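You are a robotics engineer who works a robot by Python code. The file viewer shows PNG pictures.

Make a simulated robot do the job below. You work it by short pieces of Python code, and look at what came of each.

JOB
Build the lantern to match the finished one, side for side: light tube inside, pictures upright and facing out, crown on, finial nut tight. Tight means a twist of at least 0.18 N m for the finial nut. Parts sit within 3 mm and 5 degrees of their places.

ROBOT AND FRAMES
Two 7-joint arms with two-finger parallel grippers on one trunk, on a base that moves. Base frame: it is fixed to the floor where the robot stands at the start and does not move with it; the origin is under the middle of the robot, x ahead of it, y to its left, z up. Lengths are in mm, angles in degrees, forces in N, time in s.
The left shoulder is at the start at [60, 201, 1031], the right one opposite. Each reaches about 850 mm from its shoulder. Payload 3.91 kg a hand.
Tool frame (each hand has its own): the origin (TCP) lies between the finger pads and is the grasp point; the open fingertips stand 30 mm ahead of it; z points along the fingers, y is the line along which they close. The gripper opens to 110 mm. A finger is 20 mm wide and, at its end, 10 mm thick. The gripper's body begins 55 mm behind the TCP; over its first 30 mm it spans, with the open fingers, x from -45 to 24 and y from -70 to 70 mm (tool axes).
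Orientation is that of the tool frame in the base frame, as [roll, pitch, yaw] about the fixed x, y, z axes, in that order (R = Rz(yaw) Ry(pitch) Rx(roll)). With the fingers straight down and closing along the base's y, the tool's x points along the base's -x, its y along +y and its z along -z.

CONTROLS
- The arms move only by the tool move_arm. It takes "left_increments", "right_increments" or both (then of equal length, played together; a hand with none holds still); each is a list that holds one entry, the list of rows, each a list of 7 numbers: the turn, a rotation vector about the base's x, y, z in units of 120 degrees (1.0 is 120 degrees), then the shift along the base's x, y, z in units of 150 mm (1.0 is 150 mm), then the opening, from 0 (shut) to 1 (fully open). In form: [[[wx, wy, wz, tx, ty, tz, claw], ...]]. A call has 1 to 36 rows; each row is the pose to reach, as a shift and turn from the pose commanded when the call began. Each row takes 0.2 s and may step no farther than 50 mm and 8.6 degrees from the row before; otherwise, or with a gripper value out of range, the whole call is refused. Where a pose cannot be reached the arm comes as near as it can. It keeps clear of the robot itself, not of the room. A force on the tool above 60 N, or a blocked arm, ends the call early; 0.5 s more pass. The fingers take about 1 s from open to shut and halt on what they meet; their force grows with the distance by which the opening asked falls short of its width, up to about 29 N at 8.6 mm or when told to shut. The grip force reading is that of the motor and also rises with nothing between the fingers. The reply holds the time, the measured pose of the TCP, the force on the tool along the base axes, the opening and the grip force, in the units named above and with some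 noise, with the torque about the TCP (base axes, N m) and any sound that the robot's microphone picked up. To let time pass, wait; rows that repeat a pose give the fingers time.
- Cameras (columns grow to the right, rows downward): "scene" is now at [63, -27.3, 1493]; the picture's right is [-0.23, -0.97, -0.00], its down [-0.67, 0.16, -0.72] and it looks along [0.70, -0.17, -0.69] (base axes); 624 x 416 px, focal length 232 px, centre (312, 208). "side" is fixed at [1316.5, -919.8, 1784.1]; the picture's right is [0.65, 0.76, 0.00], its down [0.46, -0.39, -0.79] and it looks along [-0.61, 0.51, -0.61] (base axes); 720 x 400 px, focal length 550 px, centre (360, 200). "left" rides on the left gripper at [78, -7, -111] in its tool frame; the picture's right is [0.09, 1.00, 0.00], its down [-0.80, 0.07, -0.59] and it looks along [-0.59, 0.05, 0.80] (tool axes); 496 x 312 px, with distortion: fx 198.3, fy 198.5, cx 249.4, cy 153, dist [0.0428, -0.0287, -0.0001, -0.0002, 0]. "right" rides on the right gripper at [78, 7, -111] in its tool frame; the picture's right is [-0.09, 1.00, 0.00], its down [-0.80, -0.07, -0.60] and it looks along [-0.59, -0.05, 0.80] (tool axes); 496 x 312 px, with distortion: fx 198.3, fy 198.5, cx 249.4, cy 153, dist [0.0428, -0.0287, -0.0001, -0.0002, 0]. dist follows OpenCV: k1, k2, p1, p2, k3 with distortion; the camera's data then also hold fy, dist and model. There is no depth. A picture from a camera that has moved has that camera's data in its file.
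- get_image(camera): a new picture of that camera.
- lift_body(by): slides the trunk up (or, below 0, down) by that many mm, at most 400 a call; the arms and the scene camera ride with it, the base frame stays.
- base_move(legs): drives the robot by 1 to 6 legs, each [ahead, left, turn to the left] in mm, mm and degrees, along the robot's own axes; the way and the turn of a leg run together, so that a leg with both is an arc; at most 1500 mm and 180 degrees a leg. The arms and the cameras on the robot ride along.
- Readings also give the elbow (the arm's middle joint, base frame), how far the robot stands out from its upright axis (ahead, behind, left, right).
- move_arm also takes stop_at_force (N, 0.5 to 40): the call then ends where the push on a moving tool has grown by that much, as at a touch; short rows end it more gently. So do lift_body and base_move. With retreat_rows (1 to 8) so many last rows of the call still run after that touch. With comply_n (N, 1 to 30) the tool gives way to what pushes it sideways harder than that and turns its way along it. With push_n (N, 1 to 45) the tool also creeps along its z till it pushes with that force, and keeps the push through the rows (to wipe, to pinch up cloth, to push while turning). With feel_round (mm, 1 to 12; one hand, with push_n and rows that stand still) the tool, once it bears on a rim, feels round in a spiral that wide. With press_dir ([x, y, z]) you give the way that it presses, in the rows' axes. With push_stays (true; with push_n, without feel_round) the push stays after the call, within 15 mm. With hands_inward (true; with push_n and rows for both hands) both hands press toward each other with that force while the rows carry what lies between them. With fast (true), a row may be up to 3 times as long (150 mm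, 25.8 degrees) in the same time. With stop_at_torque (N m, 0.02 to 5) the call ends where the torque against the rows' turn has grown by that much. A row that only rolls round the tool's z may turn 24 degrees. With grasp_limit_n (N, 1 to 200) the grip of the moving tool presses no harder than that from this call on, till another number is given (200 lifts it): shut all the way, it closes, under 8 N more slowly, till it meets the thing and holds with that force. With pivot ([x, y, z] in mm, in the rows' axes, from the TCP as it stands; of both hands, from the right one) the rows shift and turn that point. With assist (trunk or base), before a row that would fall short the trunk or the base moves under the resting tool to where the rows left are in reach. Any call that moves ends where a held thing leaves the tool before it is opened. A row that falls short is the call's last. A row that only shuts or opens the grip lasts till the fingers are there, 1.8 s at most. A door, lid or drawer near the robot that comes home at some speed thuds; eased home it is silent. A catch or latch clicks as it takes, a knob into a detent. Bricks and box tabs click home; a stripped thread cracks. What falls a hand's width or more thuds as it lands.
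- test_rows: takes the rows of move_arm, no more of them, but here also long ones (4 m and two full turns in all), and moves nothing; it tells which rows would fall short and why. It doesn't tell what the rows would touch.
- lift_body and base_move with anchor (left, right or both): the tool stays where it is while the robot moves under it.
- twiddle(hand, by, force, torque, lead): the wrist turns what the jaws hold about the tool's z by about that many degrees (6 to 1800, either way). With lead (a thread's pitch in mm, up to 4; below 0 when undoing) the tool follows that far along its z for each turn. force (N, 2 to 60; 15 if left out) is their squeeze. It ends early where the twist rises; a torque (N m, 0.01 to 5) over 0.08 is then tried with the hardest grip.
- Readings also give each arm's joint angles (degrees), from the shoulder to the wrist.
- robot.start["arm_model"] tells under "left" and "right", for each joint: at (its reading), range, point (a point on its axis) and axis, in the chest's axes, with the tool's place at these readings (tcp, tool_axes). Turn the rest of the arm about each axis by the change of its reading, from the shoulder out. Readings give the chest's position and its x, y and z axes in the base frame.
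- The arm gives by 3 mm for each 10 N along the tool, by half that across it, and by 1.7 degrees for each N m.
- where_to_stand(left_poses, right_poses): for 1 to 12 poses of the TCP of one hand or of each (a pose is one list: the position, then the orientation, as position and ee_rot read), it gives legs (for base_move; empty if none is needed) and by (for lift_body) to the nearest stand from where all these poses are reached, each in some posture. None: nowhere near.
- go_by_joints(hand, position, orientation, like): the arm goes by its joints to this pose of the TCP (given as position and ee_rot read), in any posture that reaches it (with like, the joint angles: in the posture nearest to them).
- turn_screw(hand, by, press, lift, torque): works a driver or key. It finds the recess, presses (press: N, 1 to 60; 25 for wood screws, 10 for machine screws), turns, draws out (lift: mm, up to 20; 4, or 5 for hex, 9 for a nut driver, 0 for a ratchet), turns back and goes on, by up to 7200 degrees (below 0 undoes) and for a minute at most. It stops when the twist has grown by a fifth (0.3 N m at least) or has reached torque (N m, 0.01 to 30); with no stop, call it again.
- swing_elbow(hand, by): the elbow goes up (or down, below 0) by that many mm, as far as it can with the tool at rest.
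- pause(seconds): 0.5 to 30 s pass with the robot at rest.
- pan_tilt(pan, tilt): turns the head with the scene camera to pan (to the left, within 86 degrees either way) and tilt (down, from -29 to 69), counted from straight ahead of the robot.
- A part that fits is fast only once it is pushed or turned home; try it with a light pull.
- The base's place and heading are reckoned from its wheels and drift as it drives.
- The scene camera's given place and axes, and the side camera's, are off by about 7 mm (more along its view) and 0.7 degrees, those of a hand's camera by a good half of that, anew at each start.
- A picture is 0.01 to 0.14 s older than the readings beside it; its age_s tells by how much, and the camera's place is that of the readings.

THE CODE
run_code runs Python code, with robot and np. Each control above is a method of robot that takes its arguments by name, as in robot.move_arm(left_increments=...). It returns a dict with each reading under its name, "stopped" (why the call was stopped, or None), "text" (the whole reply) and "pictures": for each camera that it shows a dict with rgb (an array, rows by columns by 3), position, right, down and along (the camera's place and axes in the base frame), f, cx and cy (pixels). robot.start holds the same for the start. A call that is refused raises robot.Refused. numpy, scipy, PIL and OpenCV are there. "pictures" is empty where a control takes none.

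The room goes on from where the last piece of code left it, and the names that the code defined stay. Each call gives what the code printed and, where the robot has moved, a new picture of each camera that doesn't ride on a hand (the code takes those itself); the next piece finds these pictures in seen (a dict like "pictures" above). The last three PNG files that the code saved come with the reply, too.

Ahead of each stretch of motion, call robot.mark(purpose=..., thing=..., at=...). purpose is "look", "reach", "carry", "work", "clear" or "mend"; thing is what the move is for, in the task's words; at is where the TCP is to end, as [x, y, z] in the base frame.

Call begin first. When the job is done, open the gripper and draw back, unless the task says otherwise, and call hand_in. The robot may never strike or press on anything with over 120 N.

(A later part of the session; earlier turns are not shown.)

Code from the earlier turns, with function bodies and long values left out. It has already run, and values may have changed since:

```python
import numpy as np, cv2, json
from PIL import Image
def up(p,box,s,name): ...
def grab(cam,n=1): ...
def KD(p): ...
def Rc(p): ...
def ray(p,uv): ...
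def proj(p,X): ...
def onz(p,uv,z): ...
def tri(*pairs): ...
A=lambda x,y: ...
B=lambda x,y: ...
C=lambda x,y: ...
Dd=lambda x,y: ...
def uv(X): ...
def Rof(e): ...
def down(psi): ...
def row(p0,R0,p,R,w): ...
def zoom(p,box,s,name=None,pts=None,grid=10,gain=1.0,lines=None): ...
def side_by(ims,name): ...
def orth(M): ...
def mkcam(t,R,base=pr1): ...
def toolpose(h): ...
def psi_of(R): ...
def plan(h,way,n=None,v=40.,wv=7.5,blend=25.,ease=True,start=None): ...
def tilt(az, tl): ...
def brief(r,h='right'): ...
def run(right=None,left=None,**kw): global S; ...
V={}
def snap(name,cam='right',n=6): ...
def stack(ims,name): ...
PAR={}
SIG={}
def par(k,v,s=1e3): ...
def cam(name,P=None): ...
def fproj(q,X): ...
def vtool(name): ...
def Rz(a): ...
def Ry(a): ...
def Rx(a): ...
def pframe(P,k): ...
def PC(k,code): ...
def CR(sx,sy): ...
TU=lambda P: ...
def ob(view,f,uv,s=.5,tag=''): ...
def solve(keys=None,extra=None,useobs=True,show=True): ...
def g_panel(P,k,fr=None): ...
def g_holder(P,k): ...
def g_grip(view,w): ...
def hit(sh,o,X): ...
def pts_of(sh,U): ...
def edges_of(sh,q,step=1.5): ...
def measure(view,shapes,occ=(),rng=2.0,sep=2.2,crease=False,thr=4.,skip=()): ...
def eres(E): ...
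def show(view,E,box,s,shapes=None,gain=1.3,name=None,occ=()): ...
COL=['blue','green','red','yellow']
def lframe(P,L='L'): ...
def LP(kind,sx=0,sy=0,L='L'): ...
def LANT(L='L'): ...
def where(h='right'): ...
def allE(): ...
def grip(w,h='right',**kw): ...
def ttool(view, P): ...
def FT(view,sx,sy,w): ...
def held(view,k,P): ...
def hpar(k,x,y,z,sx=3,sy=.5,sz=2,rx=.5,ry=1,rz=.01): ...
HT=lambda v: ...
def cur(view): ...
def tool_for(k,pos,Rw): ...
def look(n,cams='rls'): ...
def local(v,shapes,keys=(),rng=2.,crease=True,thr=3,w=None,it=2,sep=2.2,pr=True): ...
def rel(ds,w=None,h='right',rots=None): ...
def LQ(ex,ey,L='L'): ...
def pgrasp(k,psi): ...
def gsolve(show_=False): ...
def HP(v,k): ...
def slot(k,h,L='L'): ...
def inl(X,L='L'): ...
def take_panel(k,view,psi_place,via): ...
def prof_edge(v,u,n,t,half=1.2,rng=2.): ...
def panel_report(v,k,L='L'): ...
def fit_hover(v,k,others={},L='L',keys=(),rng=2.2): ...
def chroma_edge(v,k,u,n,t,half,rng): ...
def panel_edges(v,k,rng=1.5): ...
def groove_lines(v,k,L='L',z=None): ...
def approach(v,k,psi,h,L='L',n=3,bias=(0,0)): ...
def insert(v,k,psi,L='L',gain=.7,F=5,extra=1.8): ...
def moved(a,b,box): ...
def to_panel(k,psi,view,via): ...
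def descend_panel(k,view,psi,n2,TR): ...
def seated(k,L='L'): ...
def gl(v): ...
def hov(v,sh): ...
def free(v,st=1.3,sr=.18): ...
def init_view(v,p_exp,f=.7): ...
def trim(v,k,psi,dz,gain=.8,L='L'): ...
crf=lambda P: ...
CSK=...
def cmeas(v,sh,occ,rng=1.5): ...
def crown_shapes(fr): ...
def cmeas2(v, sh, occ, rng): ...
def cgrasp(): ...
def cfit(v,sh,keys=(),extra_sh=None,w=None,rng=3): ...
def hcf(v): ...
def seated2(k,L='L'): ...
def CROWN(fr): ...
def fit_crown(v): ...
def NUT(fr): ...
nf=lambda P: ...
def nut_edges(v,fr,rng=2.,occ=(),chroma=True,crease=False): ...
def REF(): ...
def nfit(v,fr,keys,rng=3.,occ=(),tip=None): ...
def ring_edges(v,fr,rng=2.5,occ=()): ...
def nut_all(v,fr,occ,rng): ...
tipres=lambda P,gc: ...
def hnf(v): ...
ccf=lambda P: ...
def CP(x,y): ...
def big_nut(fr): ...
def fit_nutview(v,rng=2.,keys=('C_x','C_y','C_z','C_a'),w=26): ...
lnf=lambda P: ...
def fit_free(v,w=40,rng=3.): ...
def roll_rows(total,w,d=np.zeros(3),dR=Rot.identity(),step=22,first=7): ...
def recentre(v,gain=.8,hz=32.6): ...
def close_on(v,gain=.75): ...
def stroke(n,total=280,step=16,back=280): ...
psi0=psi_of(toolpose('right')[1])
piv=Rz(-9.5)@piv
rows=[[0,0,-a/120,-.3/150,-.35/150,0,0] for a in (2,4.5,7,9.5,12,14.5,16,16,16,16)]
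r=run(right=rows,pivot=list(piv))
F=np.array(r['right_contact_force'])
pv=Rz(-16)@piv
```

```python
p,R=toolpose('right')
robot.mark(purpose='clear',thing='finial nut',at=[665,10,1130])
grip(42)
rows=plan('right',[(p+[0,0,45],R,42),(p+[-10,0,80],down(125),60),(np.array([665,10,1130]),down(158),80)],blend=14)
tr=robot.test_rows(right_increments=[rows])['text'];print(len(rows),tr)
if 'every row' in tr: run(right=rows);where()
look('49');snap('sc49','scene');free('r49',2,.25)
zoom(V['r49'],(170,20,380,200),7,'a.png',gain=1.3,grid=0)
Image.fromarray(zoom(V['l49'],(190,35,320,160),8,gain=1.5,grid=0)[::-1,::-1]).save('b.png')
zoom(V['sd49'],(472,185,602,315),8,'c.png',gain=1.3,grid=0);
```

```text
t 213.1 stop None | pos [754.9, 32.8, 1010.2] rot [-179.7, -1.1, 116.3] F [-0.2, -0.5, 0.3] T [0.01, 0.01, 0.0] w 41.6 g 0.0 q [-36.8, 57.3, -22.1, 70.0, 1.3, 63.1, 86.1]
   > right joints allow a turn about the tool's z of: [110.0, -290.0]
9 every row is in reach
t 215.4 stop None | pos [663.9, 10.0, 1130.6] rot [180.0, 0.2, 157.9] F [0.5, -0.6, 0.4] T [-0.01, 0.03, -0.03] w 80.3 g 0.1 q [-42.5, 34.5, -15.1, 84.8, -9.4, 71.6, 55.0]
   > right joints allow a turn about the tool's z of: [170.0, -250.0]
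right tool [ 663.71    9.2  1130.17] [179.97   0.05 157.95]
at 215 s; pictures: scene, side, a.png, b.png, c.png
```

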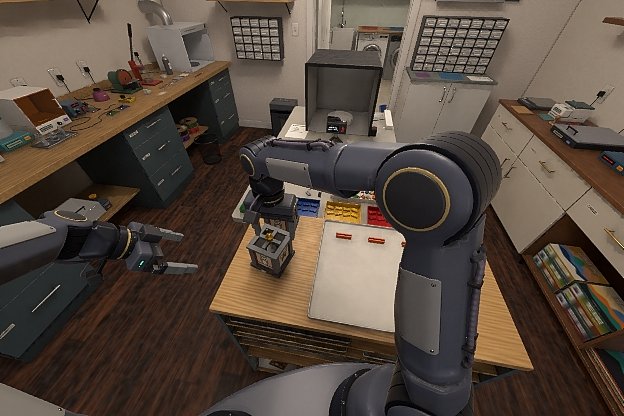

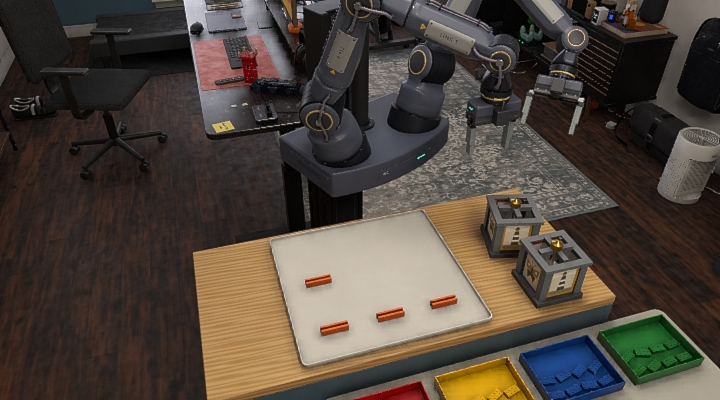

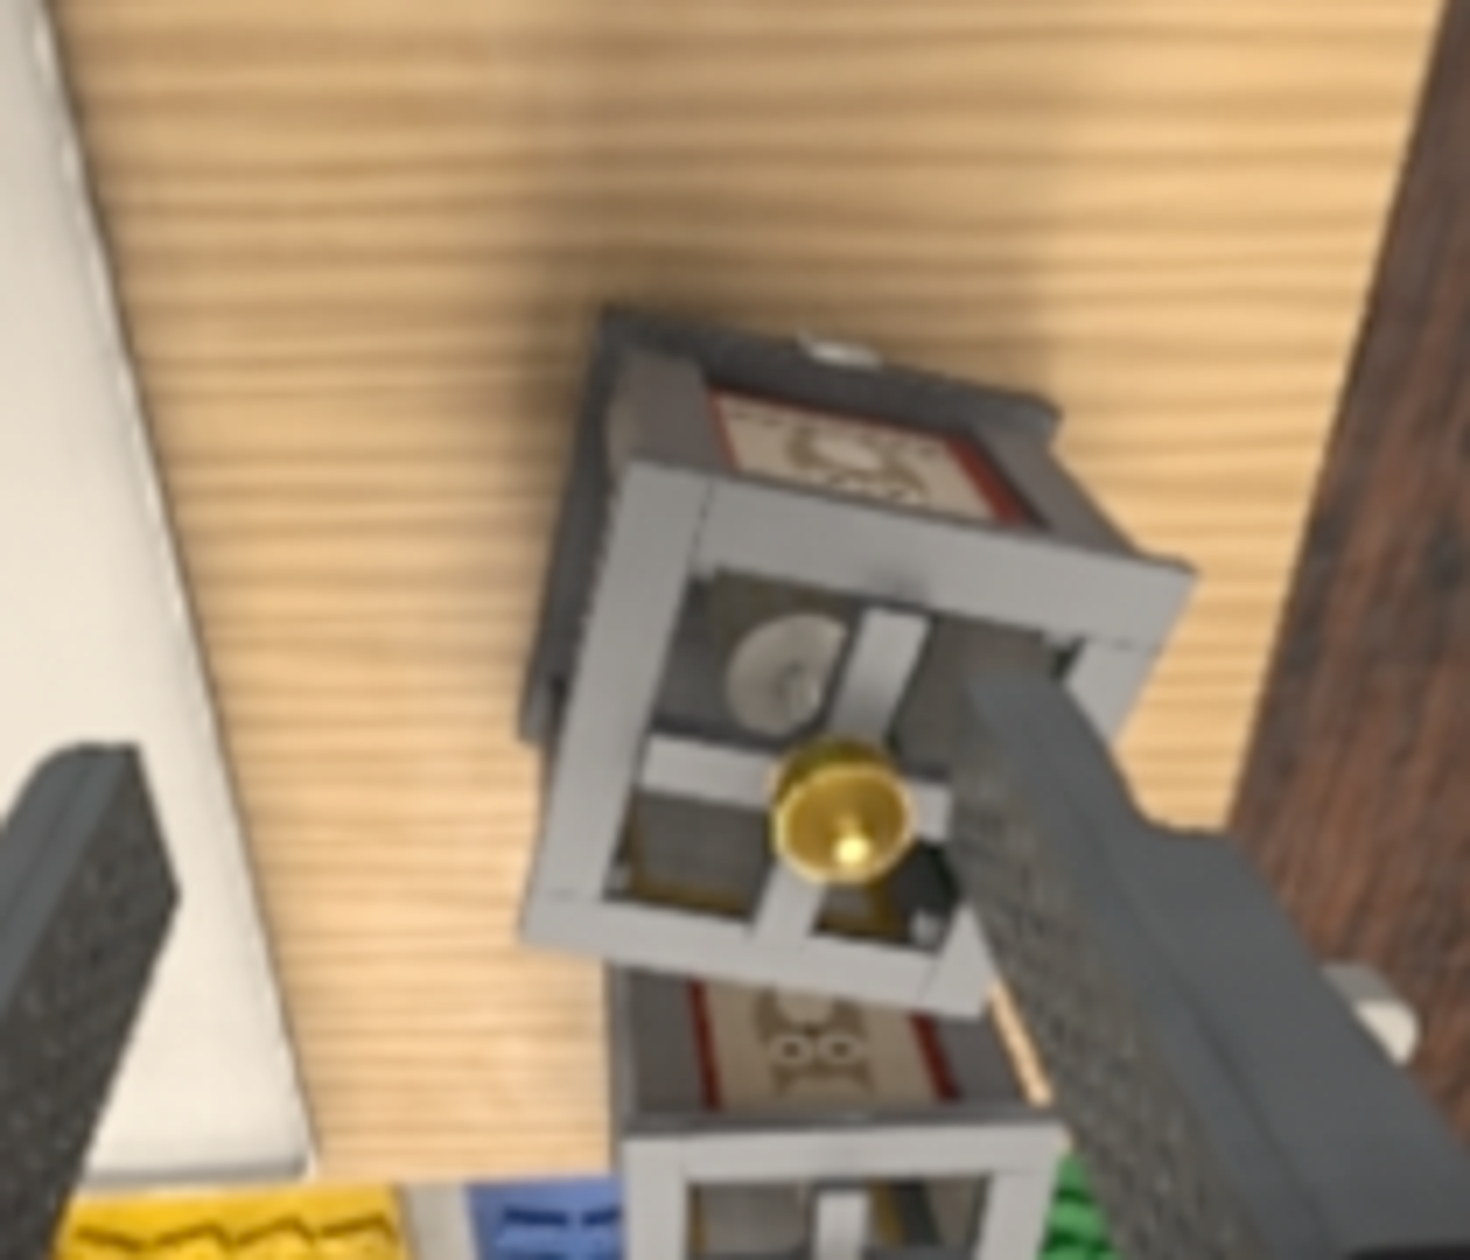

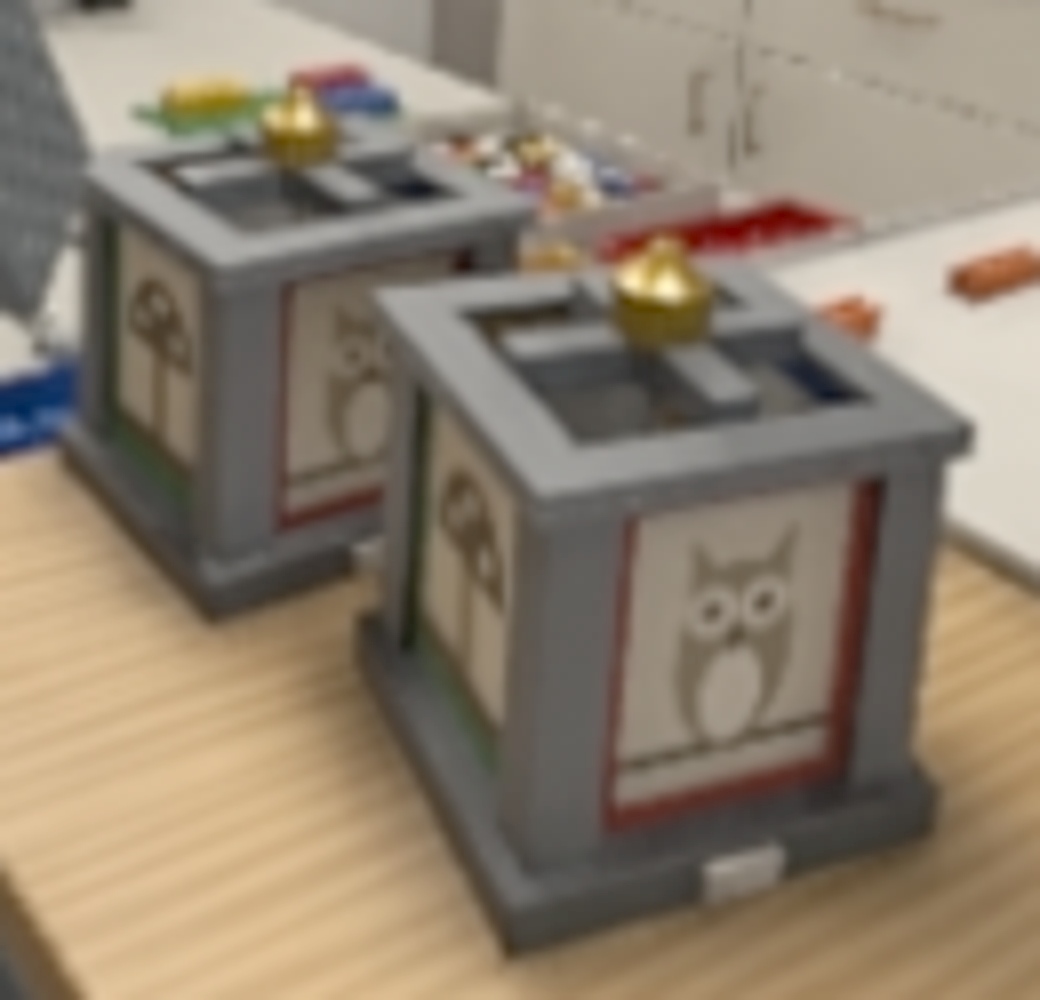

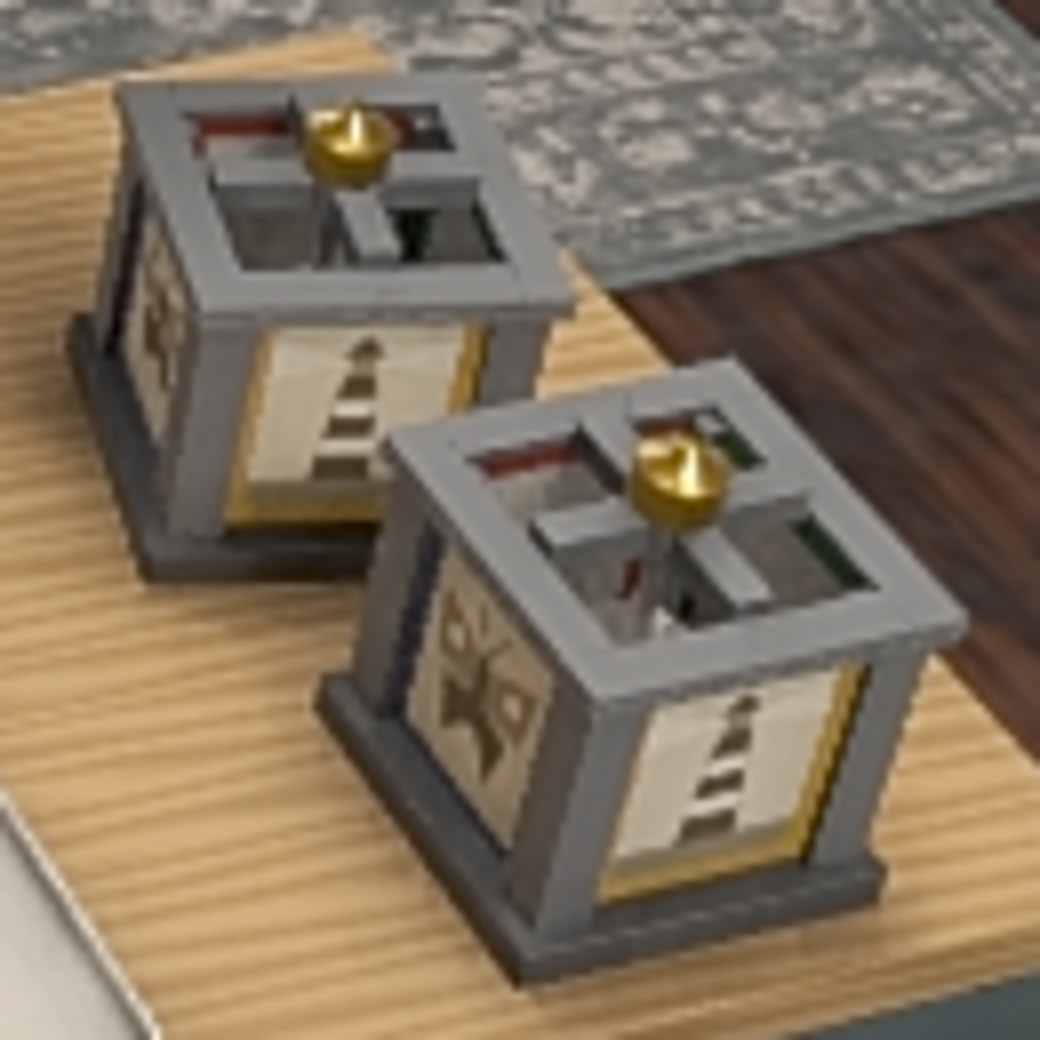

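```python
free('l49',1.3,.18)
def asm(L,cf,nfr):
    d={k:f for k,f in LANT(L).items()};d.update({k:f for k,f in CROWN(cf).items() if k!='chole'});d.update(NUT(nfr))
    for k in COL: d.update(seated(k,L))
    return d
rcf=lambda P:(lframe(P,'R')[0]+[0,0,P['R_c']],lframe(P,'R')[1]);rnf=lambda P:(lframe(P,'R')[0]+[0,0,P['R_n']],np.eye(3))
M=asm('L',ccf,lnf);RF=asm('R',rcf,rnf)
for k in ('C_x','C_y','C_a'): SIG[k]=2
for it in range(3):
    E=[]
    for v in ('l49','sd49','r49'):
        occ=g_grip(v,V[v]['w']) if v[0]!='s' else []
        E+=measure(v,M,occ+[f(PAR) for f in RF.values()],rng=2 if it==0 else 1.3,sep=1.2,thr=7,skip=CSK)
        E+=[dict(e,name='R'+e['name']) for e in measure(v,RF,occ+[f(PAR) for f in M.values()],rng=2 if it==0 else 1.3,sep=1.2,thr=7,skip=CSK)]
    solve(['R_x','R_y','R_a','R_c','R_n','C_x','C_y','C_z','C_a','N_z']+[f'{v}_d{i}' for v in ('l49','r49') for i in range(6)],extra=eres(E),useobs=False,show=False)
print({k:round(float(PAR[k]),1) for k in ('C_z','R_c','N_z','R_n','C_x','C_y','C_a')})
BOTH={**M,**{'R'+k:f for k,f in RF.items()}}
side_by([show('l49',[],(190,35,320,160),6,BOTH),show('sd49',[],(472,185,602,315),6,BOTH)],'a.png')
```

```text
{'C_z': 87.2, 'R_c': 87.1, 'N_z': 104.0, 'R_n': 103.9, 'C_x': 0.8, 'C_y': 0.2, 'C_a': -0.0}
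at 215 s; pictures: a.png
```

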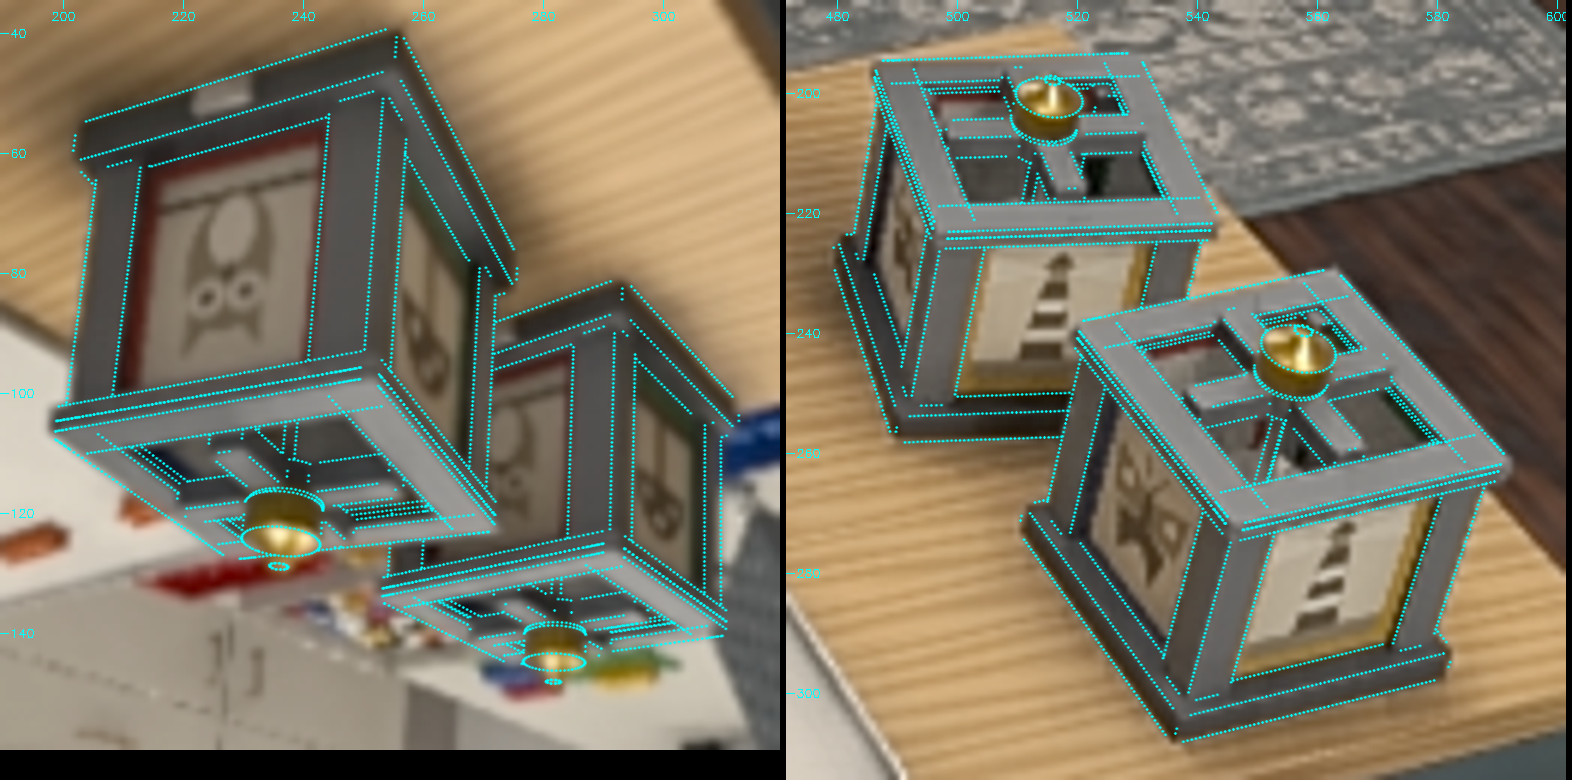

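Request:
hand_in()

```text
Handed in.
```

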